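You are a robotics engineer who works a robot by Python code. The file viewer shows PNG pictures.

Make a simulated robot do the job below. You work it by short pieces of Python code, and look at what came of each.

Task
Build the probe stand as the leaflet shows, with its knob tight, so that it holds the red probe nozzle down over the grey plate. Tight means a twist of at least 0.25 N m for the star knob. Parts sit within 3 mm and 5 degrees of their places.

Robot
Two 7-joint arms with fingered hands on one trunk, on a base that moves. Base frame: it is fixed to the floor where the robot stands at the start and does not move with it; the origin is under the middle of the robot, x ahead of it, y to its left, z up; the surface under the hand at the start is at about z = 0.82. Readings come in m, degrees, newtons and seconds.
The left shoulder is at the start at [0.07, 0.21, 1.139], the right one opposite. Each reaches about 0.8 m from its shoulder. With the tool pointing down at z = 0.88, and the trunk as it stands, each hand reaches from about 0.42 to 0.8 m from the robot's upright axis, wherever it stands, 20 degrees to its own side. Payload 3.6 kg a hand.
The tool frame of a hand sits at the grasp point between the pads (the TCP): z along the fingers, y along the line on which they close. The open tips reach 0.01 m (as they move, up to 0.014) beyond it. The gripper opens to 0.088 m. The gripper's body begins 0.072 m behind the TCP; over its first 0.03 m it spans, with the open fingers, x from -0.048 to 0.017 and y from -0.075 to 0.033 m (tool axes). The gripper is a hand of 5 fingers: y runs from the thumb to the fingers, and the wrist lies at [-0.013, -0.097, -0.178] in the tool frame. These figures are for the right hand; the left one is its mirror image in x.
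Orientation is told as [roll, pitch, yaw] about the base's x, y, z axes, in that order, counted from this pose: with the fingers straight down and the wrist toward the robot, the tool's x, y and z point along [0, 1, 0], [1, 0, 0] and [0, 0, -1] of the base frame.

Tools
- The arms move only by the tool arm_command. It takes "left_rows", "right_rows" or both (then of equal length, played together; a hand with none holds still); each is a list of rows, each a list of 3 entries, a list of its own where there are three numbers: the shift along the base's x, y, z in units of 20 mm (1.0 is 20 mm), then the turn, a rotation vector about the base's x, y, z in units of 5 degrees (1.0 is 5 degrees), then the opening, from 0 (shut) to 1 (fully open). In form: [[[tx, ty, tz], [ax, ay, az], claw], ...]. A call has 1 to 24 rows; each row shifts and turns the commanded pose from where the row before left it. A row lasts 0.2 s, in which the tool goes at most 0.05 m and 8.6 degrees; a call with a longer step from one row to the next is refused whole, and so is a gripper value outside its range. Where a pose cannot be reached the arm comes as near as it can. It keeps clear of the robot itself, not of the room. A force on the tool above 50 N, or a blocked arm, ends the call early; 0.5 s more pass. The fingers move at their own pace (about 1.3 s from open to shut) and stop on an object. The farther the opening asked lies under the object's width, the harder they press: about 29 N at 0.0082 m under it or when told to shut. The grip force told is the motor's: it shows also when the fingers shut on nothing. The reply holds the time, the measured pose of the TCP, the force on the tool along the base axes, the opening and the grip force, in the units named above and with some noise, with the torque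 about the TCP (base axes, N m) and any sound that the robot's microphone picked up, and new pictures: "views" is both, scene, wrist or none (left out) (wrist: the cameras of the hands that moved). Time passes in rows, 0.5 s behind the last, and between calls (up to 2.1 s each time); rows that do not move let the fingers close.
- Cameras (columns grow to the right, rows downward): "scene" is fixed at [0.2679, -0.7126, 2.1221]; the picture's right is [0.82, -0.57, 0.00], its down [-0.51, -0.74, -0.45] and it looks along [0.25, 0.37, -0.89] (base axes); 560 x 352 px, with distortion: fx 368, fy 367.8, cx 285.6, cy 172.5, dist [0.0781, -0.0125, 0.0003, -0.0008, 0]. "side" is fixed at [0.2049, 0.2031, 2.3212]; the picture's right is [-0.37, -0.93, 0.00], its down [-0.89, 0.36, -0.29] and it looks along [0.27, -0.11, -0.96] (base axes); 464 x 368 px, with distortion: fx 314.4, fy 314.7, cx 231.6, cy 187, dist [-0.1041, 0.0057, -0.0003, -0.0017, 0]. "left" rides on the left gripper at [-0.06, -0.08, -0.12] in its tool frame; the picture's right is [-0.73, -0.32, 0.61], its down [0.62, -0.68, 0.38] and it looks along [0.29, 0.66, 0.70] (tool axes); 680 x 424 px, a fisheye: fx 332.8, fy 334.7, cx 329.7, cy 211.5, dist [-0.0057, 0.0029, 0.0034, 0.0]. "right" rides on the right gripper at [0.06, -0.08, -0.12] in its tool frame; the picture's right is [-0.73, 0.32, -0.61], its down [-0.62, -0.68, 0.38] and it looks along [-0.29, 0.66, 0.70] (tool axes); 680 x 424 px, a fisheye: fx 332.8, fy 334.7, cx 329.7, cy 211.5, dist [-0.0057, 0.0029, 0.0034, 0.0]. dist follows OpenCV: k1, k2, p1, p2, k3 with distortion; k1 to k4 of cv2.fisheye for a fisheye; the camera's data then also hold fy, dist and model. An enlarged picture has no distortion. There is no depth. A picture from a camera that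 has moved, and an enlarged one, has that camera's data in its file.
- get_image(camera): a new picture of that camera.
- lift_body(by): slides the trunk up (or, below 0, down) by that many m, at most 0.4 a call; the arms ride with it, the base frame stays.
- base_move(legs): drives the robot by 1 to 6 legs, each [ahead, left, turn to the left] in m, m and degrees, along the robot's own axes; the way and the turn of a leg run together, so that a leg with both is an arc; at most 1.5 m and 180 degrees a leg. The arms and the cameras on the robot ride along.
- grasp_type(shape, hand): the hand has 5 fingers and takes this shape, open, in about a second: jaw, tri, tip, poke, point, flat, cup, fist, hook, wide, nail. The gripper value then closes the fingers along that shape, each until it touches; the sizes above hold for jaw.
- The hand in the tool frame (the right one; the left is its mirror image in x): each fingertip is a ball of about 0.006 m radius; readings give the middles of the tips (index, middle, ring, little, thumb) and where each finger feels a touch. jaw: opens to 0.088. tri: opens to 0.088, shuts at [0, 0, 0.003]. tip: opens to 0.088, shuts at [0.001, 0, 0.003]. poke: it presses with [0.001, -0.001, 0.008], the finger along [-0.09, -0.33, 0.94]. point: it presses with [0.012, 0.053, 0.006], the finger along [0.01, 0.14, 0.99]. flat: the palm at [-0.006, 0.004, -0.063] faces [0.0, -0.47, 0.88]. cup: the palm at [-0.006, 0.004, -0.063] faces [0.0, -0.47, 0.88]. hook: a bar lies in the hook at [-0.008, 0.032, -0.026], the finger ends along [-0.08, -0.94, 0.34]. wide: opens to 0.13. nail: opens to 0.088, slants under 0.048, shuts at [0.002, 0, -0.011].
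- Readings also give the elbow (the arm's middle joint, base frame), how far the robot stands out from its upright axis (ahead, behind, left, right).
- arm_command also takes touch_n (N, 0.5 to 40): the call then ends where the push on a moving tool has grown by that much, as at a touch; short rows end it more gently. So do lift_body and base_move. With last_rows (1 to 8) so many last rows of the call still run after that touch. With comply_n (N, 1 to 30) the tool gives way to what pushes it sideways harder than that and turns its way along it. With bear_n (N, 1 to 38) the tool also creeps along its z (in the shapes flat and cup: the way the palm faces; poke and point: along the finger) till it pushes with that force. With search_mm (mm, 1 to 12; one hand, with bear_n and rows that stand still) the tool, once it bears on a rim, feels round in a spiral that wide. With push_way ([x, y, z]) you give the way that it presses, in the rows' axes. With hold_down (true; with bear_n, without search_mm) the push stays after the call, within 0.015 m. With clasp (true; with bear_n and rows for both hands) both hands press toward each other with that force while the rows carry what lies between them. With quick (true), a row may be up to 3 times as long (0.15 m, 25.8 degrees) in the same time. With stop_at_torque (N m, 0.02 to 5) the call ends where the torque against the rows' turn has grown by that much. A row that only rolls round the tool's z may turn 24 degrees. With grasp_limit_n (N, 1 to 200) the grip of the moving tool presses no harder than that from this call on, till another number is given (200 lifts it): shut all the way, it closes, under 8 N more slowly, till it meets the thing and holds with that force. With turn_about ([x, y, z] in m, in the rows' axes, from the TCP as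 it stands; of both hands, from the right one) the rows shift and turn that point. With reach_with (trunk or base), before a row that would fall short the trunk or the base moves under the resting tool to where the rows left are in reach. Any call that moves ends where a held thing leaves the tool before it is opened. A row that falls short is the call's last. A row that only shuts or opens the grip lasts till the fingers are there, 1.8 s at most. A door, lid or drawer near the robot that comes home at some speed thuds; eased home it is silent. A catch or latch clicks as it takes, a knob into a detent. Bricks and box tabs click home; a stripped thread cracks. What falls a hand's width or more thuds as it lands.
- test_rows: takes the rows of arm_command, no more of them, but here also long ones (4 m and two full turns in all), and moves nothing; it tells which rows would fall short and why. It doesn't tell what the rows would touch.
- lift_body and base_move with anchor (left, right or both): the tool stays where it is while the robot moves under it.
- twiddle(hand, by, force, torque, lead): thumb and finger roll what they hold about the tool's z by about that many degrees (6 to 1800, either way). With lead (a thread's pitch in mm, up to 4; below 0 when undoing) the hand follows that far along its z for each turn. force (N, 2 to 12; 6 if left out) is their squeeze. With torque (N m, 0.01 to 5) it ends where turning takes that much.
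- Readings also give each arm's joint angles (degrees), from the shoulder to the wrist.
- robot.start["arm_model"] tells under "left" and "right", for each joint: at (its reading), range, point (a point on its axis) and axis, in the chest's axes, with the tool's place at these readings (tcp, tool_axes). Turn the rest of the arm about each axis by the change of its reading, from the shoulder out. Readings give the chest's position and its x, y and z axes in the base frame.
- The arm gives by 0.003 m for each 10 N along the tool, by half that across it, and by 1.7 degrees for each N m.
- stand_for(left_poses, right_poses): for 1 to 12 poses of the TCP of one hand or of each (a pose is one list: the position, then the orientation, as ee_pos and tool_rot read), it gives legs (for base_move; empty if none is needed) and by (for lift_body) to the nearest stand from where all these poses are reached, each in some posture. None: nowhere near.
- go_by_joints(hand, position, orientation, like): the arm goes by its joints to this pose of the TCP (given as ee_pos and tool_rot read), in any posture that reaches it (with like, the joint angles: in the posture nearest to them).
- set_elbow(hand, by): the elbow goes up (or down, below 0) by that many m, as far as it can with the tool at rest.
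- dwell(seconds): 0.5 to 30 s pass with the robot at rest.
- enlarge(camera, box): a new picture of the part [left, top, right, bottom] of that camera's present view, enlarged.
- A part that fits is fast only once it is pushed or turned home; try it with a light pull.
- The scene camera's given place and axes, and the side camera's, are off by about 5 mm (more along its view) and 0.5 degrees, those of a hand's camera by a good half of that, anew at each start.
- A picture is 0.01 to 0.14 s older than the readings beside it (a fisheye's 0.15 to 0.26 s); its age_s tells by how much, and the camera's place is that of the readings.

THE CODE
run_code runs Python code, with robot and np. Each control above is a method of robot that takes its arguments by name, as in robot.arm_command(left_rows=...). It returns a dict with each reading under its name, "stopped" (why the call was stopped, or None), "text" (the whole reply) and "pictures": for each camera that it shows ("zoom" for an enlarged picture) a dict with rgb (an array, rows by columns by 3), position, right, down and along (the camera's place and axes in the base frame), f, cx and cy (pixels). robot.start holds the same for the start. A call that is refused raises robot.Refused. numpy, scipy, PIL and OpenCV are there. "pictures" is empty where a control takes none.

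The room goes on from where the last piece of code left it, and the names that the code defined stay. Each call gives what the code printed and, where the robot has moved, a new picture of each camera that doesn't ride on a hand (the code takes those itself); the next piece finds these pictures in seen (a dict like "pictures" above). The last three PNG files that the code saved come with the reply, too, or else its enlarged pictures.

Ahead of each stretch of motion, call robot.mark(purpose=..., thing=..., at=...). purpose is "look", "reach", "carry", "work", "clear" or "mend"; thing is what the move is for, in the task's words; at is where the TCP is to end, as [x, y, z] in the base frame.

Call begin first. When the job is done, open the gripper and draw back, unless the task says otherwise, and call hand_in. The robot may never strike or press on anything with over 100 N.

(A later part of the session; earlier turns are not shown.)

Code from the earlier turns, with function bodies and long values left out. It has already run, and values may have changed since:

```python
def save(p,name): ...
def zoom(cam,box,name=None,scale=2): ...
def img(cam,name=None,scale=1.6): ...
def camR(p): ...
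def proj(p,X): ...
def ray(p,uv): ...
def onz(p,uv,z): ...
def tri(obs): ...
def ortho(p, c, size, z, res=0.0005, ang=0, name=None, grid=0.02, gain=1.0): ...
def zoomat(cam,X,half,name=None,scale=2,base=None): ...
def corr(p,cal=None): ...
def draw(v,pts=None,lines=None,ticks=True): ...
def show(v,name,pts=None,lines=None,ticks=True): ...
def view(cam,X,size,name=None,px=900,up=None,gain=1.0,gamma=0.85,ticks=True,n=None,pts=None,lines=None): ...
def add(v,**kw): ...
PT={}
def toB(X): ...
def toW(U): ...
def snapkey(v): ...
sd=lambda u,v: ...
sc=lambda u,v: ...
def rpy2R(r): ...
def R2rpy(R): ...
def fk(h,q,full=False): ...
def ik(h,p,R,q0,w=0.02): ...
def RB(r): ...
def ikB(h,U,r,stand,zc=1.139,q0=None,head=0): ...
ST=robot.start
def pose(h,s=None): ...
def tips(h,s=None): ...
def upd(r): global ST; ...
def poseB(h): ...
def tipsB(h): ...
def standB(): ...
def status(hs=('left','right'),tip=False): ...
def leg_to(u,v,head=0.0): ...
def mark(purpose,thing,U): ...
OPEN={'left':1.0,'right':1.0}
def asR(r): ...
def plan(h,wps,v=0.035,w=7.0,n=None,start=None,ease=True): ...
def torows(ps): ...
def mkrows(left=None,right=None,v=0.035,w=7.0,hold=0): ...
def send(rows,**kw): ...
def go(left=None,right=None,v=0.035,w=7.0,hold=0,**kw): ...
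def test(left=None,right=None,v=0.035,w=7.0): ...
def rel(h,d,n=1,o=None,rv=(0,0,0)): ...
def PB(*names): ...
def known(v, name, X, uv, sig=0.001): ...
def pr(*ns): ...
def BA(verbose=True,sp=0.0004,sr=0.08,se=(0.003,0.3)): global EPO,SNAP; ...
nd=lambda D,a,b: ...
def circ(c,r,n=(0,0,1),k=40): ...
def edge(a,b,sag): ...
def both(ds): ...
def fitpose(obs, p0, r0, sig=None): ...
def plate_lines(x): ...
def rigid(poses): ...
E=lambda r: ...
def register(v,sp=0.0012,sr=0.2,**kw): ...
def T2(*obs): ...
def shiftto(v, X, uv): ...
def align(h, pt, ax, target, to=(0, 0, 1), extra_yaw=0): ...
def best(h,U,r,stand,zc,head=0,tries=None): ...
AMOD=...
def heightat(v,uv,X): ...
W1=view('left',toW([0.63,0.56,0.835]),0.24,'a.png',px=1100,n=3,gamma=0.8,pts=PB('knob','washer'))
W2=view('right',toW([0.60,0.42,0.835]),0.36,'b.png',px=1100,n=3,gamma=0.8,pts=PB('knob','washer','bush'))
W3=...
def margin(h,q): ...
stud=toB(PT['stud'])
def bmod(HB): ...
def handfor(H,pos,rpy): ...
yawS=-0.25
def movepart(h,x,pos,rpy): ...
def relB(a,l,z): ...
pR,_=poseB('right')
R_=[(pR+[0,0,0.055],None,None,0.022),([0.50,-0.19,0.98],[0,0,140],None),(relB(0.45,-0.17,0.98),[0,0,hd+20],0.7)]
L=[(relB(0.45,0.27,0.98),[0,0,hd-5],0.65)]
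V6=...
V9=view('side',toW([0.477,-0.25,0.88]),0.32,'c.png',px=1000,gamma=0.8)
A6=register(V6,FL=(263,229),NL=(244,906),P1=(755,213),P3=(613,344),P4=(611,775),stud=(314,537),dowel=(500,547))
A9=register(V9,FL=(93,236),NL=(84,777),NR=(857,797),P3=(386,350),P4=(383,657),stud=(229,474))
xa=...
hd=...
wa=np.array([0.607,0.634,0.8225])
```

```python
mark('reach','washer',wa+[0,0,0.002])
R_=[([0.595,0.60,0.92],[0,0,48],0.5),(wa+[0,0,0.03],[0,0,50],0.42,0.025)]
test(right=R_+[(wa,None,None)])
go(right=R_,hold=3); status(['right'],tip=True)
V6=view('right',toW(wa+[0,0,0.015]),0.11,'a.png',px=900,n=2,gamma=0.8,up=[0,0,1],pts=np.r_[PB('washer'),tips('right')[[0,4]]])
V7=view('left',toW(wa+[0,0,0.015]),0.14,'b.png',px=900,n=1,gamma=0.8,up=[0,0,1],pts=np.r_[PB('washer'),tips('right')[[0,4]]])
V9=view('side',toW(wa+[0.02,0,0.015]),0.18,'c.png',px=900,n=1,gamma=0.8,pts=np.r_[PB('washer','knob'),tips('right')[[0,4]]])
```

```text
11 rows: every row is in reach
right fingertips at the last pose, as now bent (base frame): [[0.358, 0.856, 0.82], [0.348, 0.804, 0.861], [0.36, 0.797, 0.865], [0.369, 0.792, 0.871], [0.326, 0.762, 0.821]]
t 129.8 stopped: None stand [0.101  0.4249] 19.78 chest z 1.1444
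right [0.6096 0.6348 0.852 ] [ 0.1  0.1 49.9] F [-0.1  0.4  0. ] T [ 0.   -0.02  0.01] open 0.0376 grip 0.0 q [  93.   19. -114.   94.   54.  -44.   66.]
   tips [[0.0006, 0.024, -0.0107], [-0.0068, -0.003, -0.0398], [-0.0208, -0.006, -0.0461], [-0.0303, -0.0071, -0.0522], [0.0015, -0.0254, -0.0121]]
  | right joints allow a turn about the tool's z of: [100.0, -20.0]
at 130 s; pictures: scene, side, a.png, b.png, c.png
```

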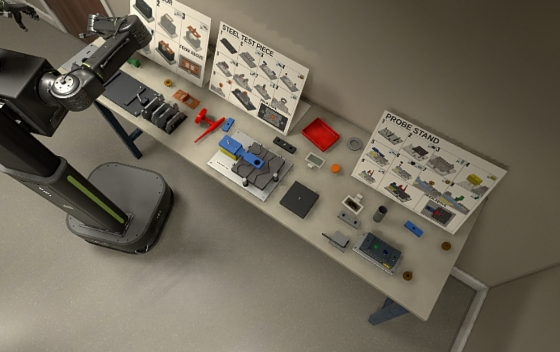

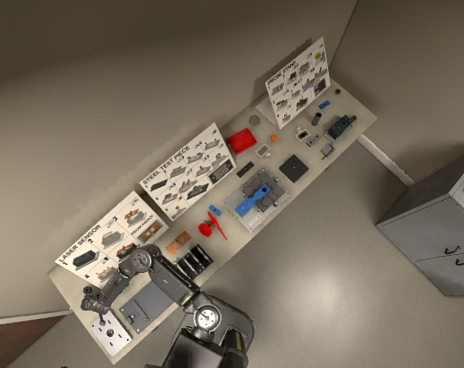

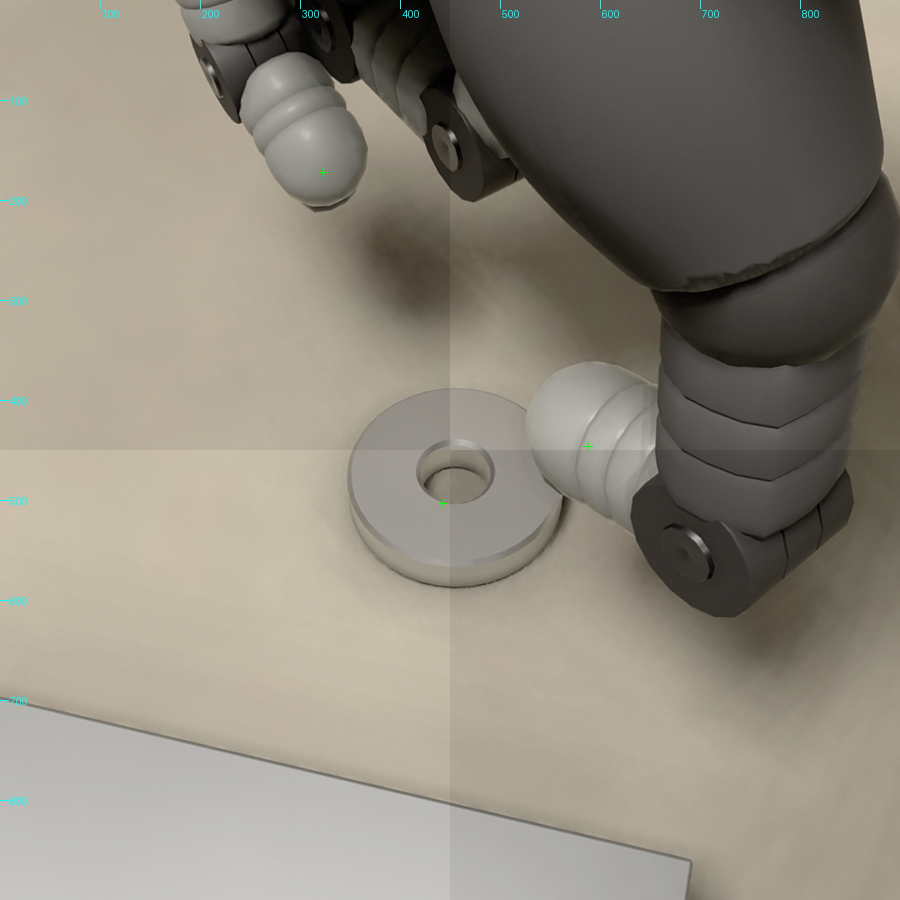

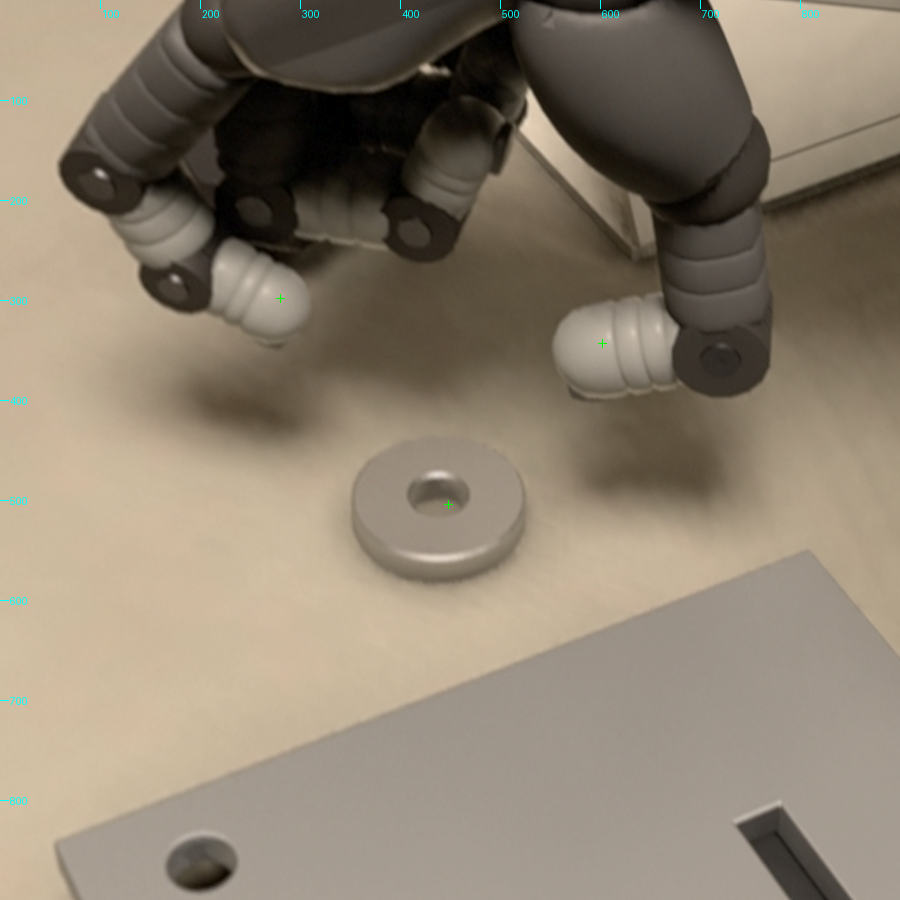

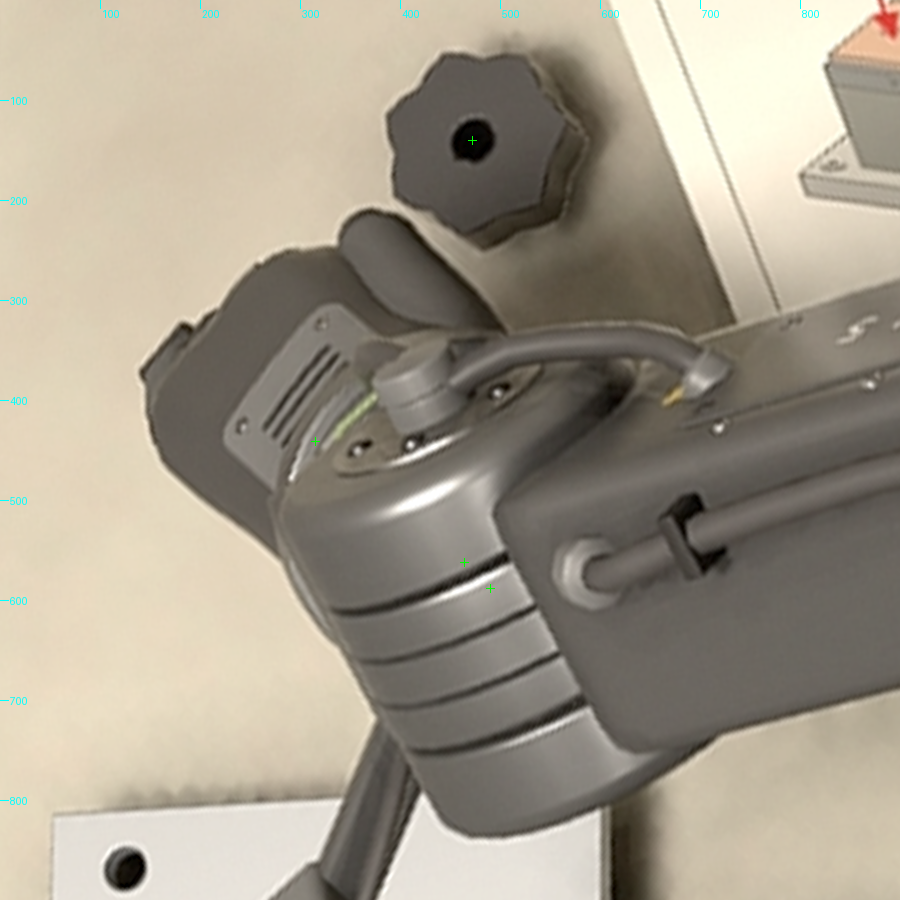

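```python
w,e=T2((V6,(456,471)),(V7,(438,494))); print(w,e, toB(onz(corr(V6),(456,471),0.8275)),toB(onz(corr(V7),(438,494),0.8275)))
print('dia',np.linalg.norm(onz(corr(V6),(348,480),0.827)-onz(corr(V6),(564,480),0.827)))
t=tipsB('right')[[0,4]]; print(t,t.mean(0))
# the tips as the same camera sees them
ti=T2((V6,(316,158)),(V7,(272,301))); th_=T2((V6,(585,422)),(V7,(598,350))); print(ti,th_)
mid=(ti[0]+th_[0])/2; d=(w-mid)*[1,1,0]; print(d)
```

```text
[0.612  0.6344 0.8243] [0.9 0.9] [0.6109 0.6342 0.8275] [0.6081 0.6357 0.8275]
dia 0.02795297563824133
[[0.6247 0.6535 0.8627]
 [0.5922 0.6163 0.8641]] [0.6084 0.6349 0.8634]
(array([0.6257, 0.6548, 0.8627]), array([0.8, 0.8])) (array([0.5942, 0.6169, 0.863 ]), array([1.4, 1.4]))
[ 0.0021 -0.0015 -0.    ]
at 130 s; pictures: none, as the robot has not moved
```

```python
p0=poseB('right')[0]
mark('reach','washer',p0+[0.0013,-0.0015,-0.033])
send(dict(right_rows=rel('right',[0.0013,-0.0015,-0.02],2)))
send(dict(right_rows=rel('right',[0,0,-0.018],6)),touch_n=3); status(['right'],tip=True)
V7=view('left',toW(wa+[0,0,0.01]),0.10,'b.png',px=900,n=1,gamma=0.8,up=[0,0,1],pts=np.r_[PB('washer'),tips('right')[[0,4]]])
V6=view('right',toW(wa+[0,0,0.01]),0.08,'a.png',px=900,n=1,gamma=0.8,up=[0,0,1],pts=np.r_[PB('washer'),tips('right')[[0,4]]])
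```

```text
t 132.2 stopped: None stand [0.101  0.4249] 19.78 chest z 1.1445
right [0.61   0.6321 0.8162] [ 0.2  0.  50. ] F [0.6 0.6 2.5] T [ 0.06 -0.06  0.02] open 0.0377 grip 0.1 q [  88.   18. -115.   91.   49.  -42.   68.]
   tips [[0.0006, 0.024, -0.0107], [-0.0068, -0.003, -0.0398], [-0.0208, -0.006, -0.0461], [-0.0303, -0.0071, -0.0522], [0.0015, -0.0254, -0.0121]]
  | right_touch: [[0.004, 0.0214, -0.0057], -, -, -, -]
  | right joints allow a turn about the tool's z of: [100.0, -20.0]
at 132 s; pictures: scene, side, b.png, a.png
```

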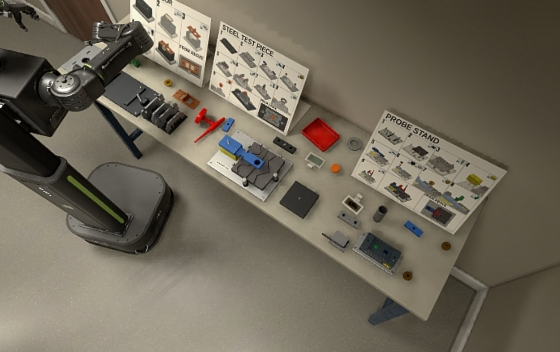

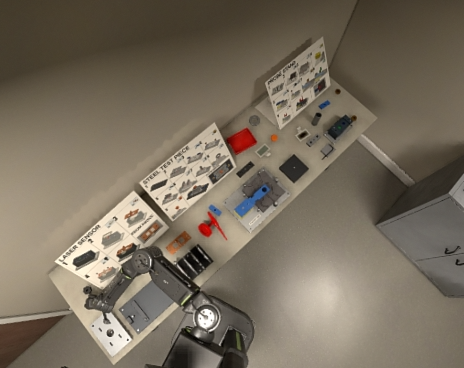

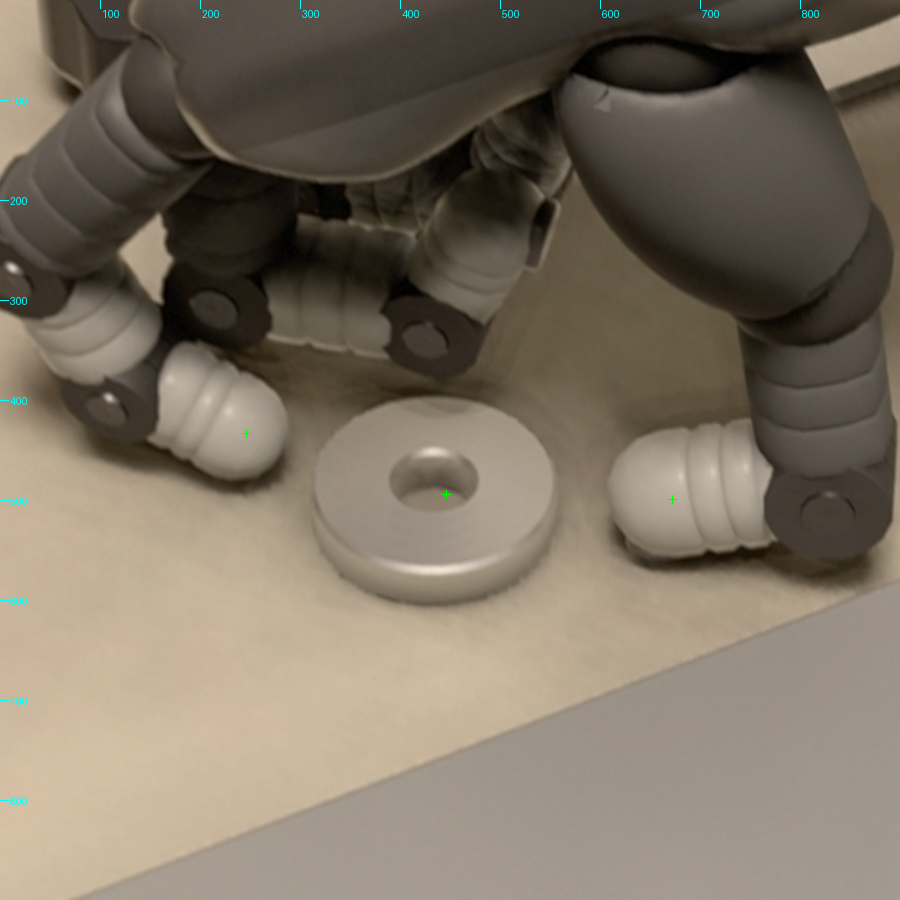

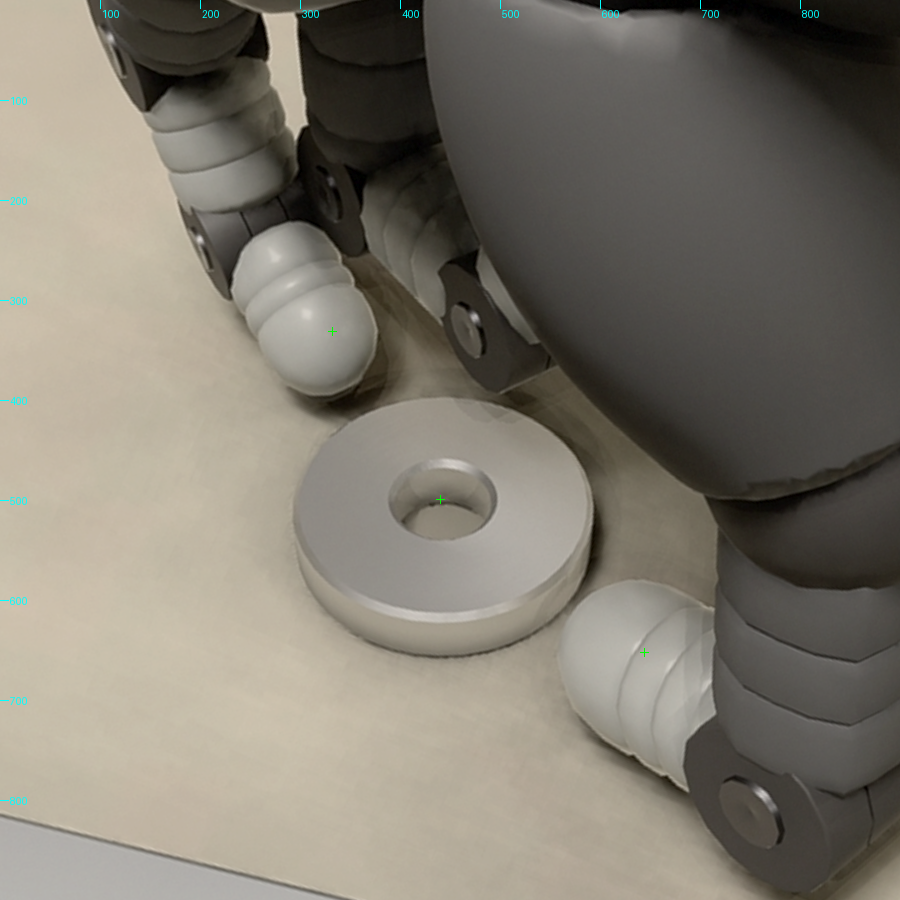

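```python
mark('reach','washer',poseB('right')[0])
send(dict(right_rows=rel('right',[0,0,0],4,o=0.0)),grasp_limit_n=6,bear_n=3); status(['right'],tip=True)
mark('carry','washer',[0.477,-0.156,0.892])
send(dict(right_rows=rel('right',[0,0,0.024],3)+rel('right',[0,0,0],2))); status(['right'],tip=True)
V7=view('left',toW(wa+[0,0,0.03]),0.10,'b.png',px=900,n=1,gamma=0.8,up=[0,0,1],pts=np.r_[tips('right')[[0,4]]])
V6=view('right',toW(wa+[0,0,0.03]),0.08,'a.png',px=900,n=1,gamma=0.8,up=[0,0,1],pts=np.r_[tips('right')[[0,4]]])
```

```text
t 133.6 stopped: None stand [0.101  0.4249] 19.78 chest z 1.1444
right [0.6103 0.6325 0.816 ] [ 0.3 -0.1 50. ] F [-0.8 -1.2  1.8] T [0.04 0.01 0.  ] open 0.023 grip 6.4 q [  88.   18. -115.   91.   49.  -42.   67.]
   tips [[0.0024, 0.0171, -0.0112], [-0.0068, -0.003, -0.0436], [-0.0211, -0.0058, -0.0495], [-0.0299, -0.0066, -0.0549], [0.0011, -0.0193, -0.0124]]
  | right_touch: [[0.0029, 0.0131, -0.01], -, -, -, [0.0022, -0.0149, -0.0105]]
  | right joints allow a turn about the tool's z of: [100.0, -20.0]
t 134.8 stopped: None stand [0.101  0.4249] 19.78 chest z 1.1444
right [0.61   0.6328 0.8389] [ 0.1  0.  50. ] F [-0.2 -0.2 -0.8] T [ 0.03 -0.    0.04] open 0.0212 grip 3.2 q [  90.   19. -114.   93.   52.  -44.   66.]
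   tips [[0.0019, 0.0158, -0.01], [-0.0065, -0.0015, -0.0459], [-0.0208, -0.0056, -0.0522], [-0.0305, -0.006, -0.0564], [0.0017, -0.0191, -0.0112]]
  | right_touch: [[0.0023, 0.0134, -0.005], -, -, -, [0.0034, -0.0144, -0.0059]]
  | right joints allow a turn about the tool's z of: [100.0, -20.0]
at 135 s; pictures: scene, side, b.png, a.png
```

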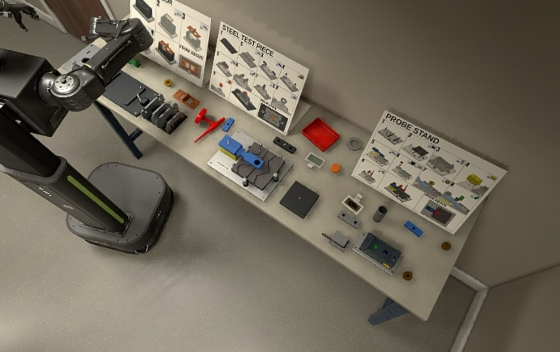

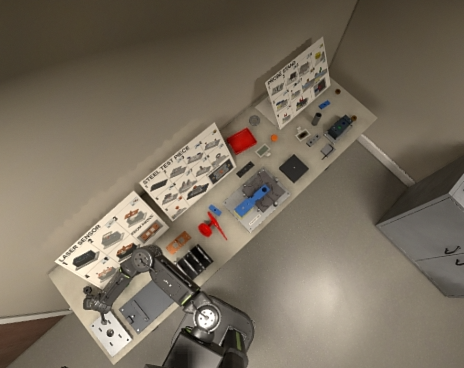

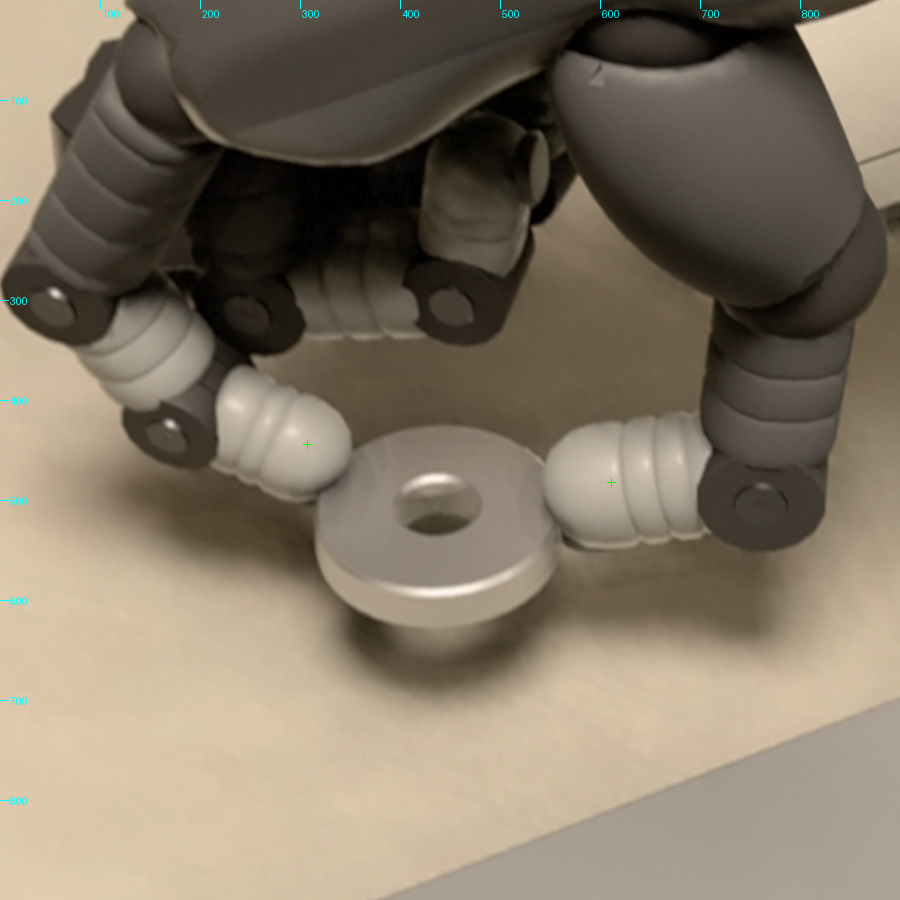

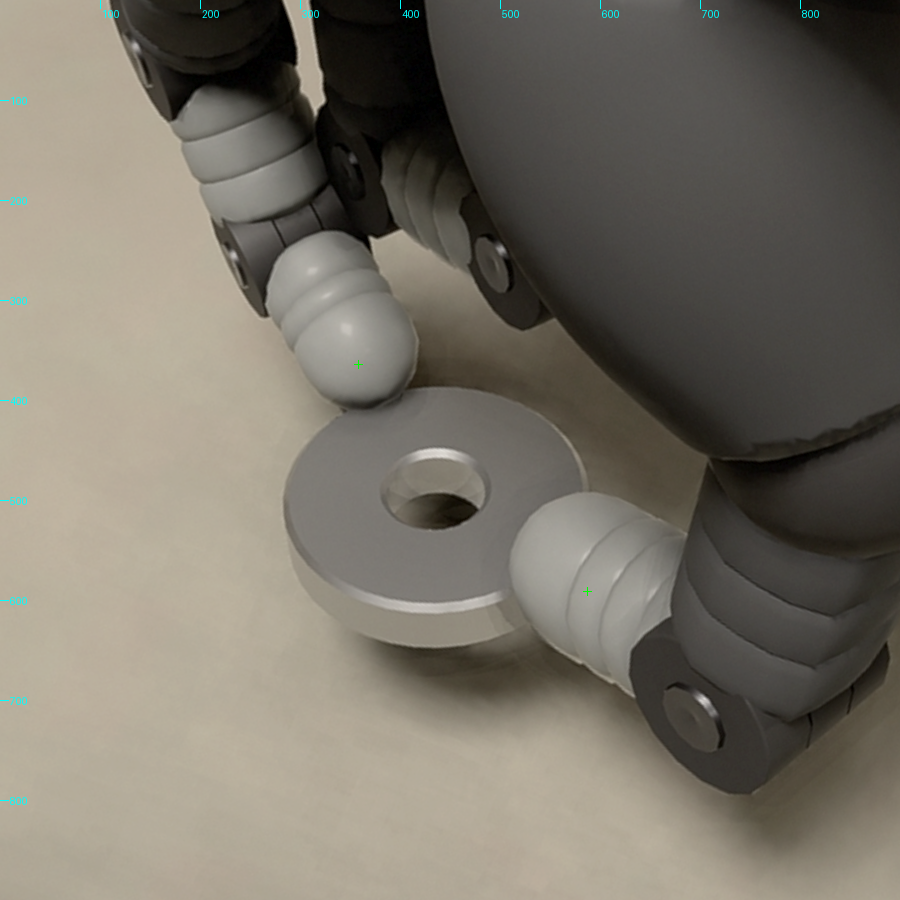

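```python
print(T2((V6,(436,489)),(V7,(438,503))),toB(onz(corr(V6),(436,489),0.847)))
upd(robot.dwell(seconds=1.5)); status(['right'],tip=True)
V7=view('left',toW(wa+[0,0,0.03]),0.10,'b.png',px=900,n=1,gamma=0.8,up=[0,0,1],pts=np.r_[tips('right')[[0,4]]])
V6=view('right',toW(wa+[0,0,0.03]),0.08,'a.png',px=900,n=1,gamma=0.8,up=[0,0,1],pts=np.r_[tips('right')[[0,4]]])
```

```text
(array([0.6076, 0.6356, 0.8452]), array([0.6, 0.6])) [0.6068 0.6353 0.847 ]
t 136.3 stopped: None stand [0.101  0.4249] 19.78 chest z 1.1444
right [0.6099 0.6327 0.8387] [ 0.2  0.  49.9] F [-0.4  0.3  0.1] T [ 0.05 -0.02  0.01] open 0.0212 grip 3.1 q [  90.   19. -114.   93.   52.  -44.   66.]
   tips [[0.0019, 0.0158, -0.01], [-0.0065, -0.0015, -0.0459], [-0.0208, -0.0056, -0.0522], [-0.0305, -0.006, -0.0564], [0.0017, -0.0191, -0.0112]]
  | right_touch: [[0.0011, 0.0137, -0.0053], -, -, -, [0.0031, -0.0139, -0.0063]]
at 136 s; pictures: scene, side, b.png, a.png
```

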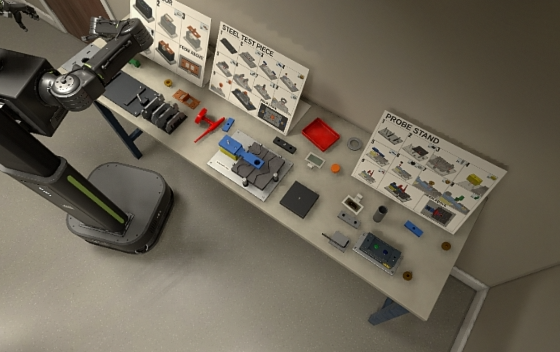

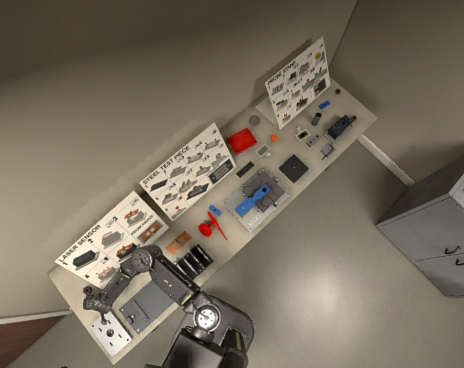

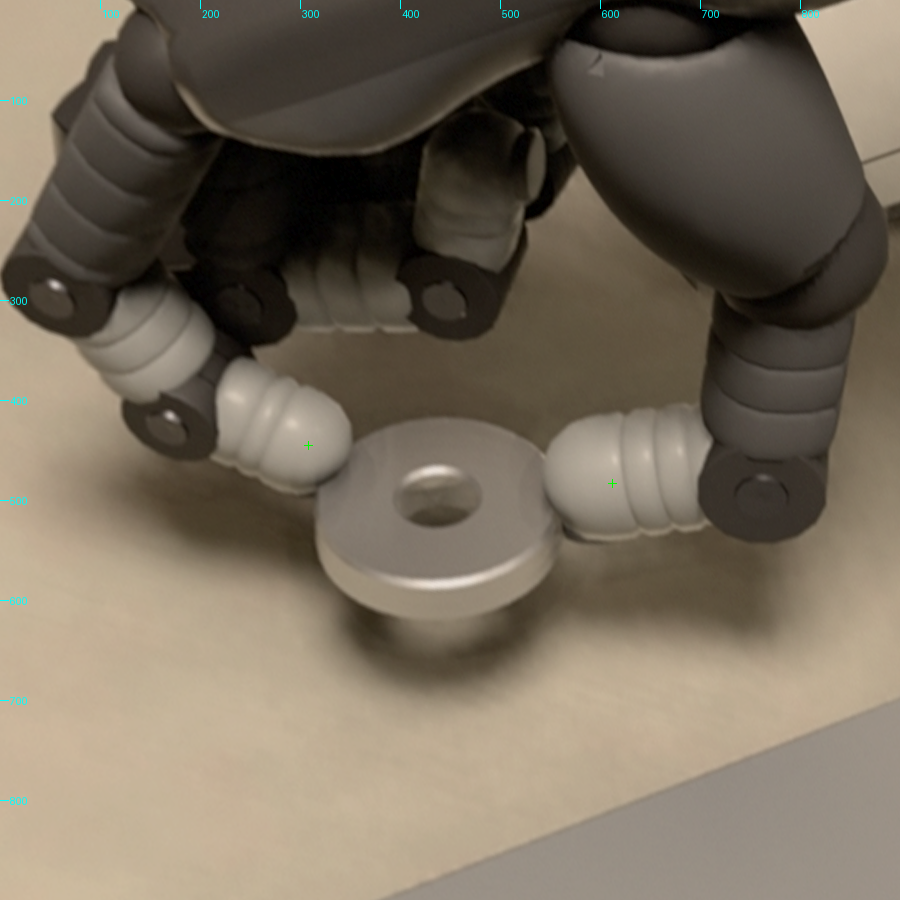

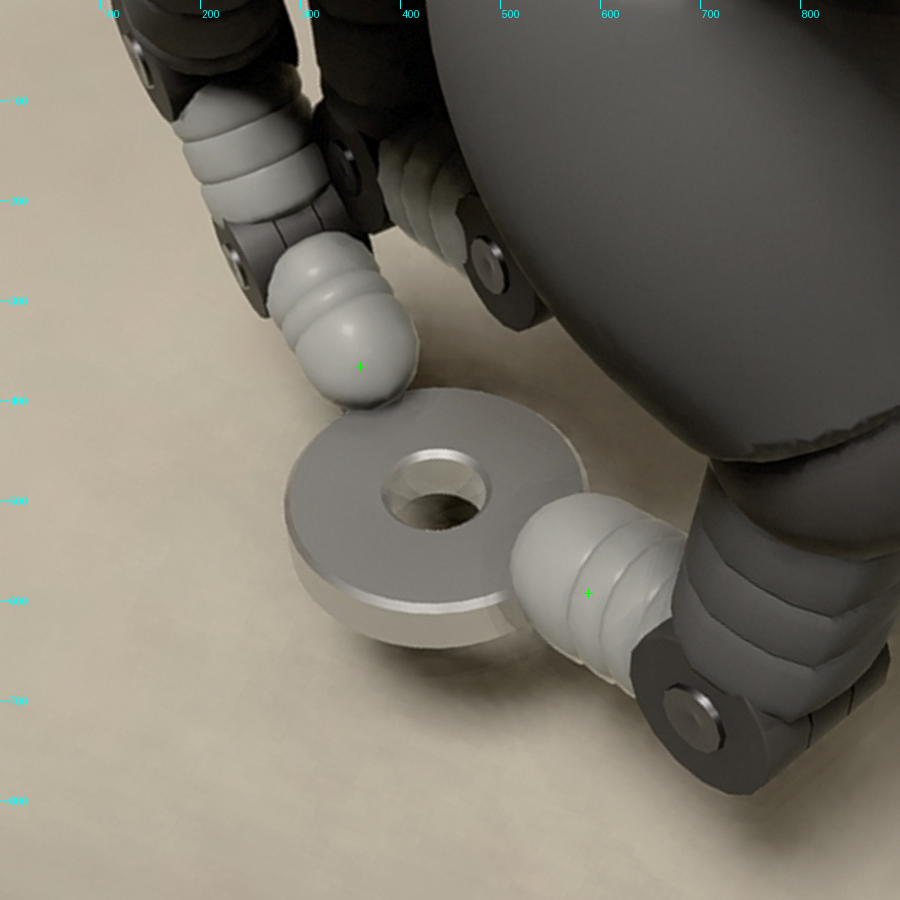

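```python
p,R=poseB('right'); washH=R.T@(np.array([0.6072,0.6355,0.846])-p); print(washH)
kn=np.array([0.690,0.627,0.8425])
R_=[(p+[-0.003,-0.005,0.04],None,None,0.015),([0.585,0.55,0.94],[0,0,50],None,0.025),(relB(0.45,-0.17,0.965),[0,0,50],None,0.025)]
L=[([0.50,0.80,0.98],[0,0,16],None,0.02),([0.64,0.68,0.95],[0,0,19.5],0.62),(kn+[0,0,0.035],None,None,0.025)]
test(L,R_)
mark('reach','star knob',kn+[0,0,-0.004])
go(L,R_,hold=3); status(tip=True)
V7=view('left',toW(kn+[0,0,0.01]),0.12,'a.png',px=1000,n=2,gamma=0.7,up=[0,0,1],pts=np.r_[[toW(kn)],tips('left')])
V9=view('side',toW(kn+[0,0,0.01]),0.16,'b.png',px=900,n=1,gamma=0.8,pts=np.r_[[toW(kn)],tips('left')])
V6=view('right',toW(kn+[0,0,0.01]),0.16,'c.png',px=900,n=1,gamma=0.7,up=[0,0,1],pts=np.r_[[toW(kn)],tips('left')])
```

```text
[ 0.0039  0.0004 -0.0073]
15 rows: every row is in reach
left fingertips at the last pose, as now bent (base frame): [[0.452, 0.849, 0.874], [0.443, 0.86, 0.874], [0.434, 0.871, 0.877], [0.427, 0.882, 0.889], [0.396, 0.808, 0.874]]
right fingertips at the last pose, as now bent (base frame): [[0.398, 0.613, 0.975], [0.401, 0.593, 1.011], [0.413, 0.586, 1.017], [0.423, 0.582, 1.022], [0.388, 0.58, 0.976]]
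t 140.8 stopped: None stand [0.101  0.4249] 19.78 chest z 1.1481
left [0.6911 0.625  0.877 ] [ 0.3  0.  19.5] F [-0.4 -0.3 -0.1] T [-0.02  0.01  0.  ] open 0.0552 grip 0.0 q [  95.    9. -114.   76.   61.  -57.   82.]
   tips [[-0.0048, 0.0328, 0.0033], [0.0092, 0.0341, 0.0029], [0.0232, 0.0344, 0.0007], [0.0356, 0.0367, -0.0103], [0.0001, -0.0343, 0.0027]]
right [0.5814 0.4164 0.9662] [ 0.1 -0.1 50.4] F [-0.2 -0.6 -1. ] T [0.04 0.01 0.  ] open 0.0201 grip 2.8 q [ 113.   64. -116.  131.   67.  -50.   46.]
   tips [[0.0019, 0.0158, -0.01], [-0.0065, -0.0015, -0.0459], [-0.0208, -0.0056, -0.0522], [-0.0295, -0.0062, -0.0571], [0.0024, -0.0177, -0.0111]]
  | right_touch: [[0.0028, 0.0132, -0.0048], -, -, -, [0.0028, -0.0144, -0.0054]]
  | left joints allow a turn about the tool's z of: [90.0, -60.0]
  | right joints allow a turn about the tool's z of: [130.0, -120.0]
at 141 s; pictures: scene, side, a.png, b.png, c.png
```

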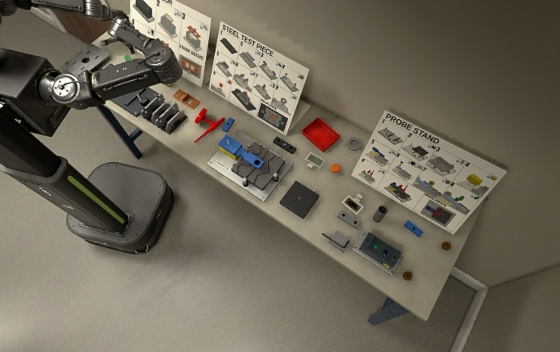

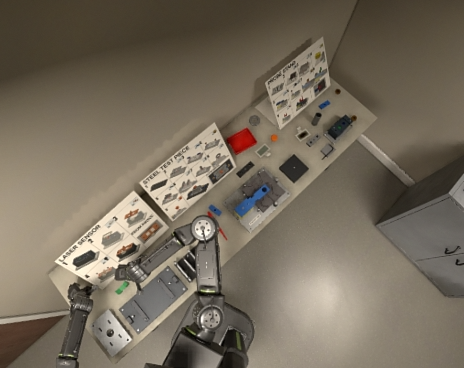

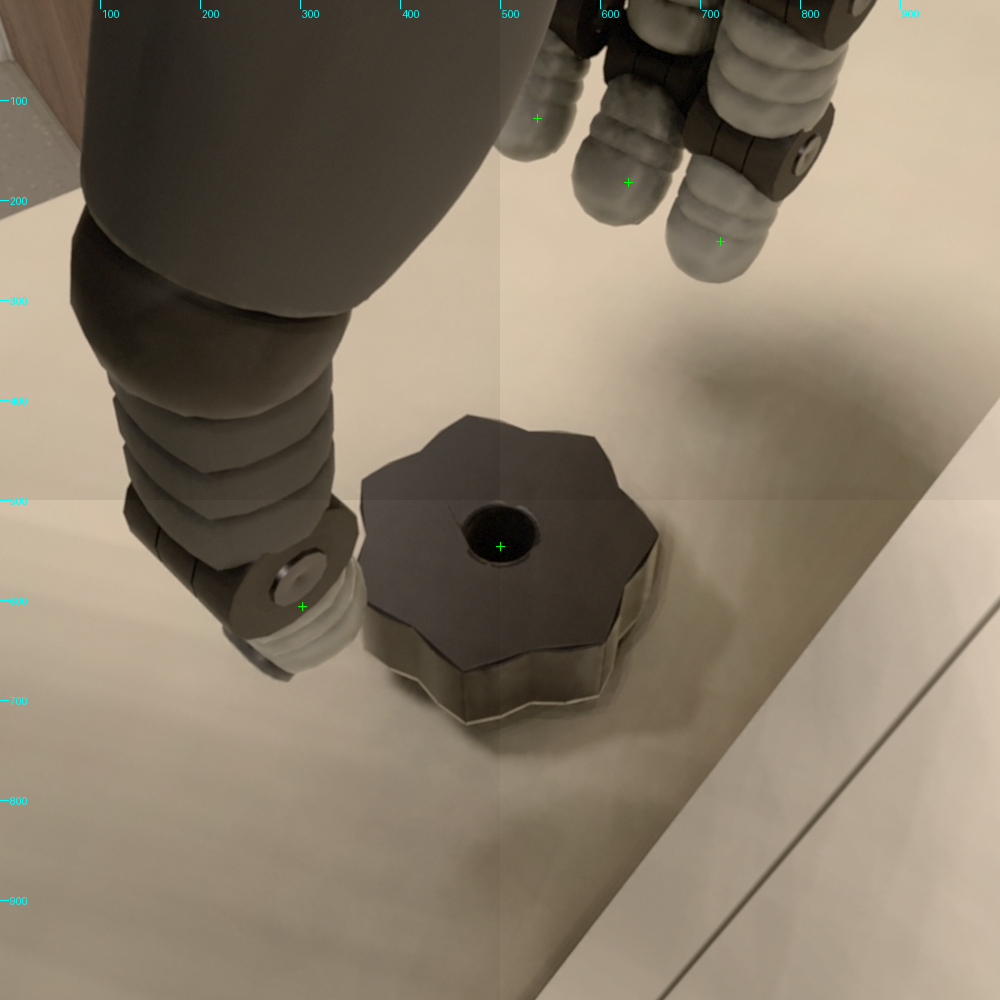

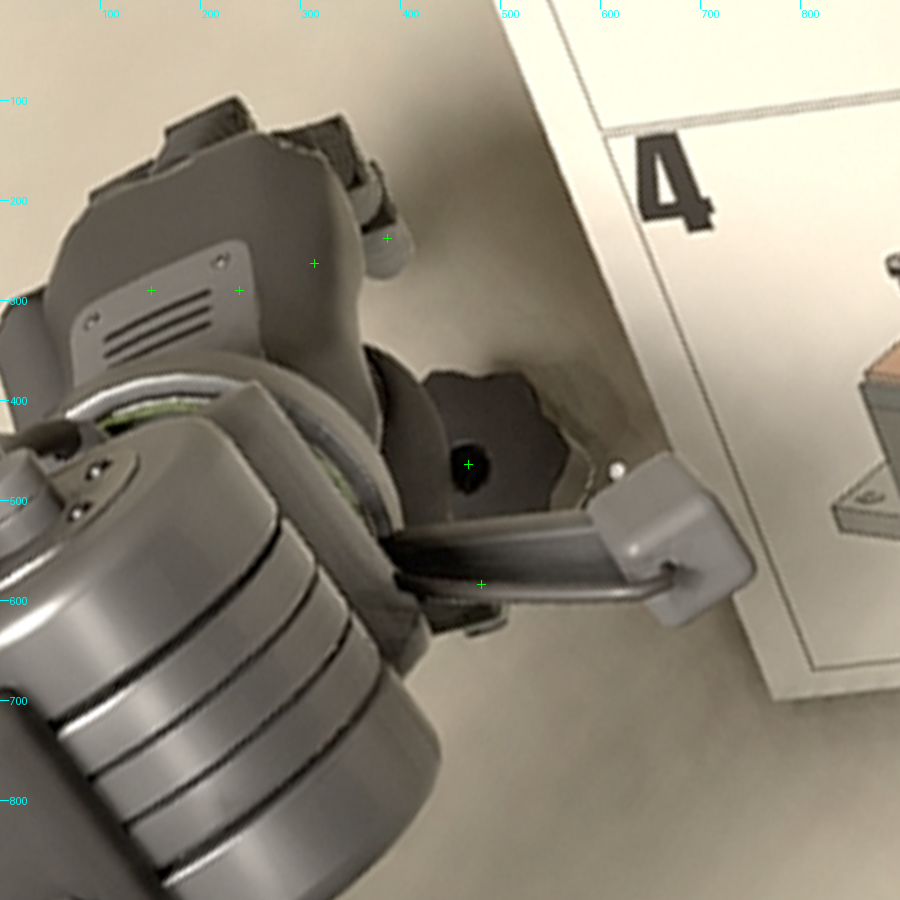

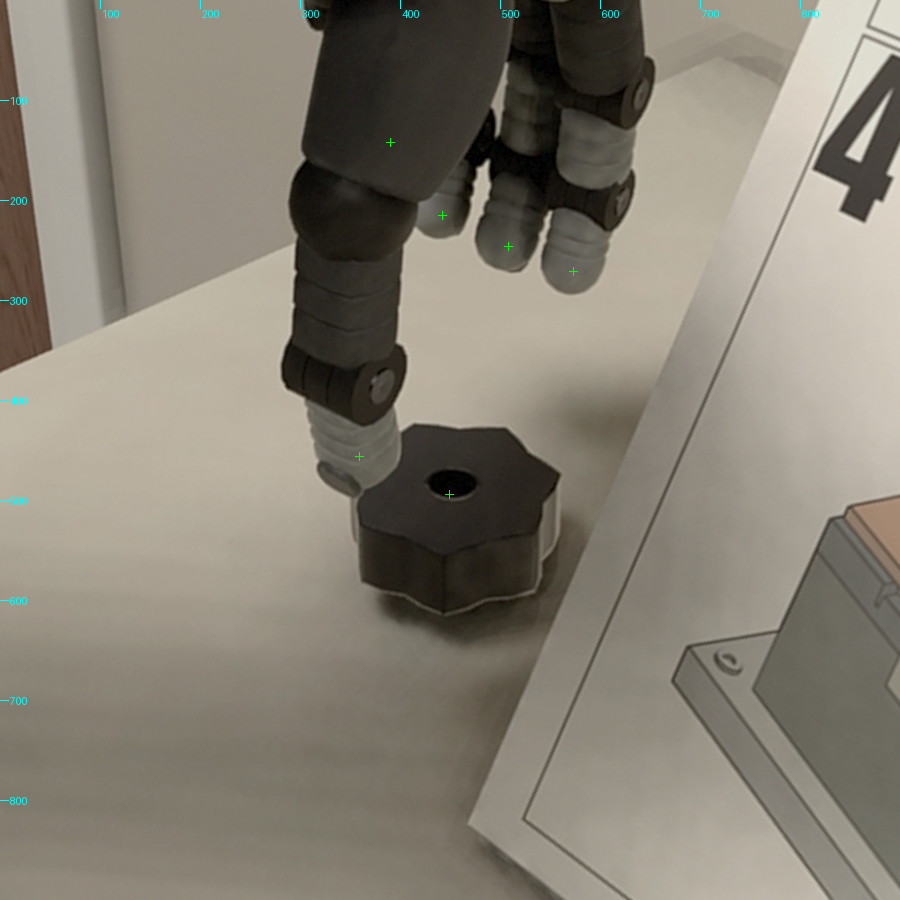

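```python
k,e=T2((V7,(502,535)),(V6,(452,483)),(V9,(468,468))); print(k,e)
P=np.array([toB(onz(corr(V7),uv,k[2])) for uv in ((468,415),(594,437),(657,535),(604,644),(464,670),(361,481))]); c=toB(onz(corr(V7),(502,535),k[2])); print(c)
an=np.degrees(np.arctan2(*(P-c)[:,1::-1].T)); print(an,np.linalg.norm(P-c,axis=1))
print('star bottom',heightat(V7,(467,723),toW(P[4])))
print(T2((V7,(717,234)),(V6,(574,263))),tipsB('left')[0])
p,R=poseB('right')
Vw=view('right',toW(p+R@washH),0.08,'a.png',px=900,n=1,gamma=0.8,up=[0,0,1],pts=[toW(p+R@washH)])
```

```text
[0.6888 0.6255 0.8468] [0.7 0.3 0.7]
[0.6896 0.6259 0.8468]
[  70.3196   19.2209  -32.9277  -85.1169 -136.0186  122.2705] [0.0194 0.0193 0.019  0.0194 0.0193 0.0196]
star bottom [0.6757 0.6125 0.8334]
(array([0.7216, 0.6297, 0.8773]), array([0.3, 0.3])) [0.7237 0.6314 0.8737]
at 141 s; pictures: a.png
```

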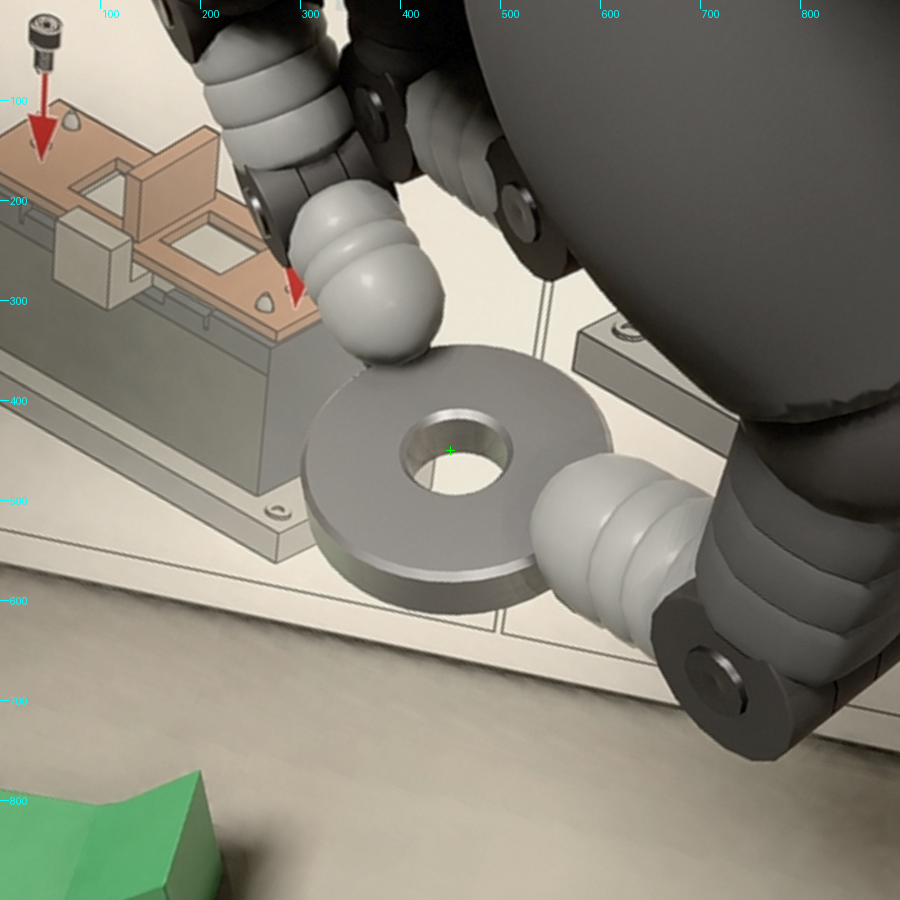

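```python
mark('reach','star knob',[0.6914,0.6259,0.841])
send(dict(left_rows=rel('left',[0.0002,0.0007,-0.026],2,o=0.6)+rel('left',[0,0,-0.010],2,o=0.58)+rel('left',[0,0,0],1,o=0.58)))
send(dict(left_rows=rel('left',[0,0,0],1,o=0.0)),grasp_limit_n=14); status(['left'],tip=True)
```

```text
t 143.6 stopped: None stand [0.101  0.4249] 19.78 chest z 1.1395
left [0.6924 0.6264 0.8417] [ 0.3  0.  19.5] F [ 0.4 -0.3 -0.1] T [-0.02  0.02 -0.01] open 0.0326 grip 13.6 q [  91.    9. -115.   74.   58.  -55.   84.]
   tips [[-0.0059, 0.0234, 0.0031], [0.0094, 0.021, 0.0026], [0.0231, 0.0168, 0.0008], [0.0358, 0.0178, -0.0102], [-0.0001, -0.0231, 0.0025]]
  | left_touch: [[-0.0052, 0.019, 0.0031], [0.0081, 0.0181, 0.003], -, -, [-0.0007, -0.0189, 0.0022]]
  | right_touch: [[0.0035, 0.0136, -0.005], -, -, -, [0.0035, -0.0134, -0.0046]]
  | left joints allow a turn about the tool's z of: [40.0, -60.0]
at 144 s; pictures: scene, side
```

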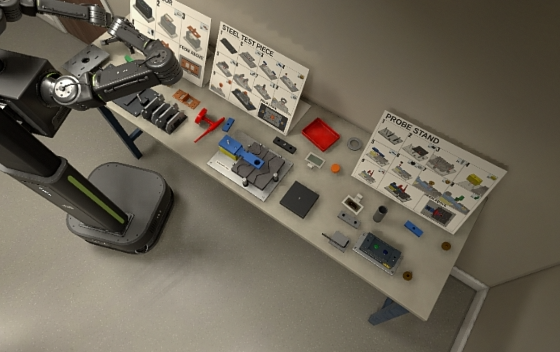

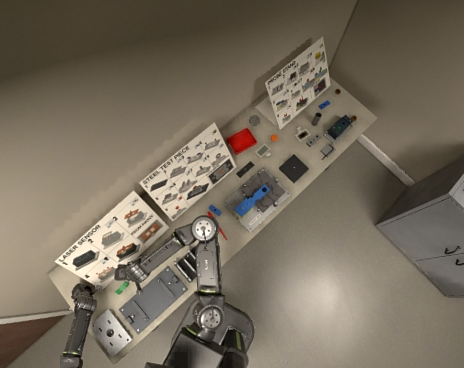

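```python
p,R=poseB('left')
mark('carry','star knob',[0.477,-0.156,0.93])
go([(p+[0,0,0.015],None,None,0.012),(p+[-0.04,0.01,0.08],None,None,0.03),(relB(0.46,0.2,0.975),[0,0,20],None)]); status()
mark('carry','washer',[0.477,-0.156,0.892])
upd(robot.base_move(legs=[leg_to(0.04,-0.29,20)])); status(tip=True)
p,R=poseB('right')
Vw=view('right',toW(p+R@washH),0.08,'a.png',px=900,n=1,gamma=0.8,up=[0,0,1],pts=[toW(p+R@washH)])
p,R=poseB('left')
Vk=view('left',toW(p),0.08,'b.png',px=900,n=1,gamma=0.6,up=[0,0,1],pts=[toW(p)])
```

```text
t 147.3 stopped: None stand [0.101  0.4249] 19.78 chest z 1.14
left [0.4659 0.7693 0.974 ] [ 0.  0. 20.] F [-0.1 -0.2 -0.7] T [ 0.    0.   -0.04] open 0.031 grip 13.7 q [ 118.   62. -118.  134.   60.  -68.   79.]
right [0.5827 0.4182 0.9652] [ 0.1  0.  50.4] F [ 0.   0.  -0.7] T [-0.02  0.02  0.02] open 0.0201 grip 2.8 q [ 113.   64. -116.  131.   69.  -51.   45.]
  | left_touch: [[-0.0047, 0.0187, 0.0031], [0.0082, 0.0184, 0.0026], -, -, [-0.0005, -0.0205, 0.0019]]
  | right_touch: [[0.0028, 0.0132, -0.0044], -, -, -, [0.0034, -0.0147, -0.0041]]
  | left joints allow a turn about the tool's z of: [140.0, -90.0]
t 151.3 stopped: None stand [ 0.042  -0.2961] 20.18 chest z 1.1405
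left [0.4048 0.0544 0.9734] [ 0.   0.1 20.4] F [0.5 0.5 0.3] T [-0.   -0.03  0.03] open 0.0307 grip 14.2 q [ 118.   62. -118.  133.   60.  -68.   79.]
   tips [[-0.0046, 0.0219, 0.0034], [0.0095, 0.0208, 0.0035], [0.0231, 0.0151, 0.0011], [0.0359, 0.0167, -0.0103], [-0.0001, -0.0231, 0.0025]]
right [ 0.5229 -0.2944  0.9654] [ 0.1 -0.1 50.6] F [-0.2  0.2  0. ] T [-0.   -0.01 -0.01] open 0.0201 grip 2.8 q [ 113.   64. -116.  131.   69.  -51.   45.]
   tips [[0.0019, 0.0158, -0.01], [-0.0065, -0.0015, -0.0459], [-0.0208, -0.0056, -0.0522], [-0.0295, -0.0062, -0.0571], [0.0024, -0.0177, -0.0111]]
  | left_touch: [[-0.0037, 0.0187, 0.0024], [0.0078, 0.0175, 0.003], -, -, [-0.0012, -0.0199, 0.0018]]
  | right_touch: [[0.0031, 0.013, -0.0043], -, -, -, [0.0033, -0.0142, -0.0047]]
at 151 s; pictures: scene, side, a.png, b.png
```

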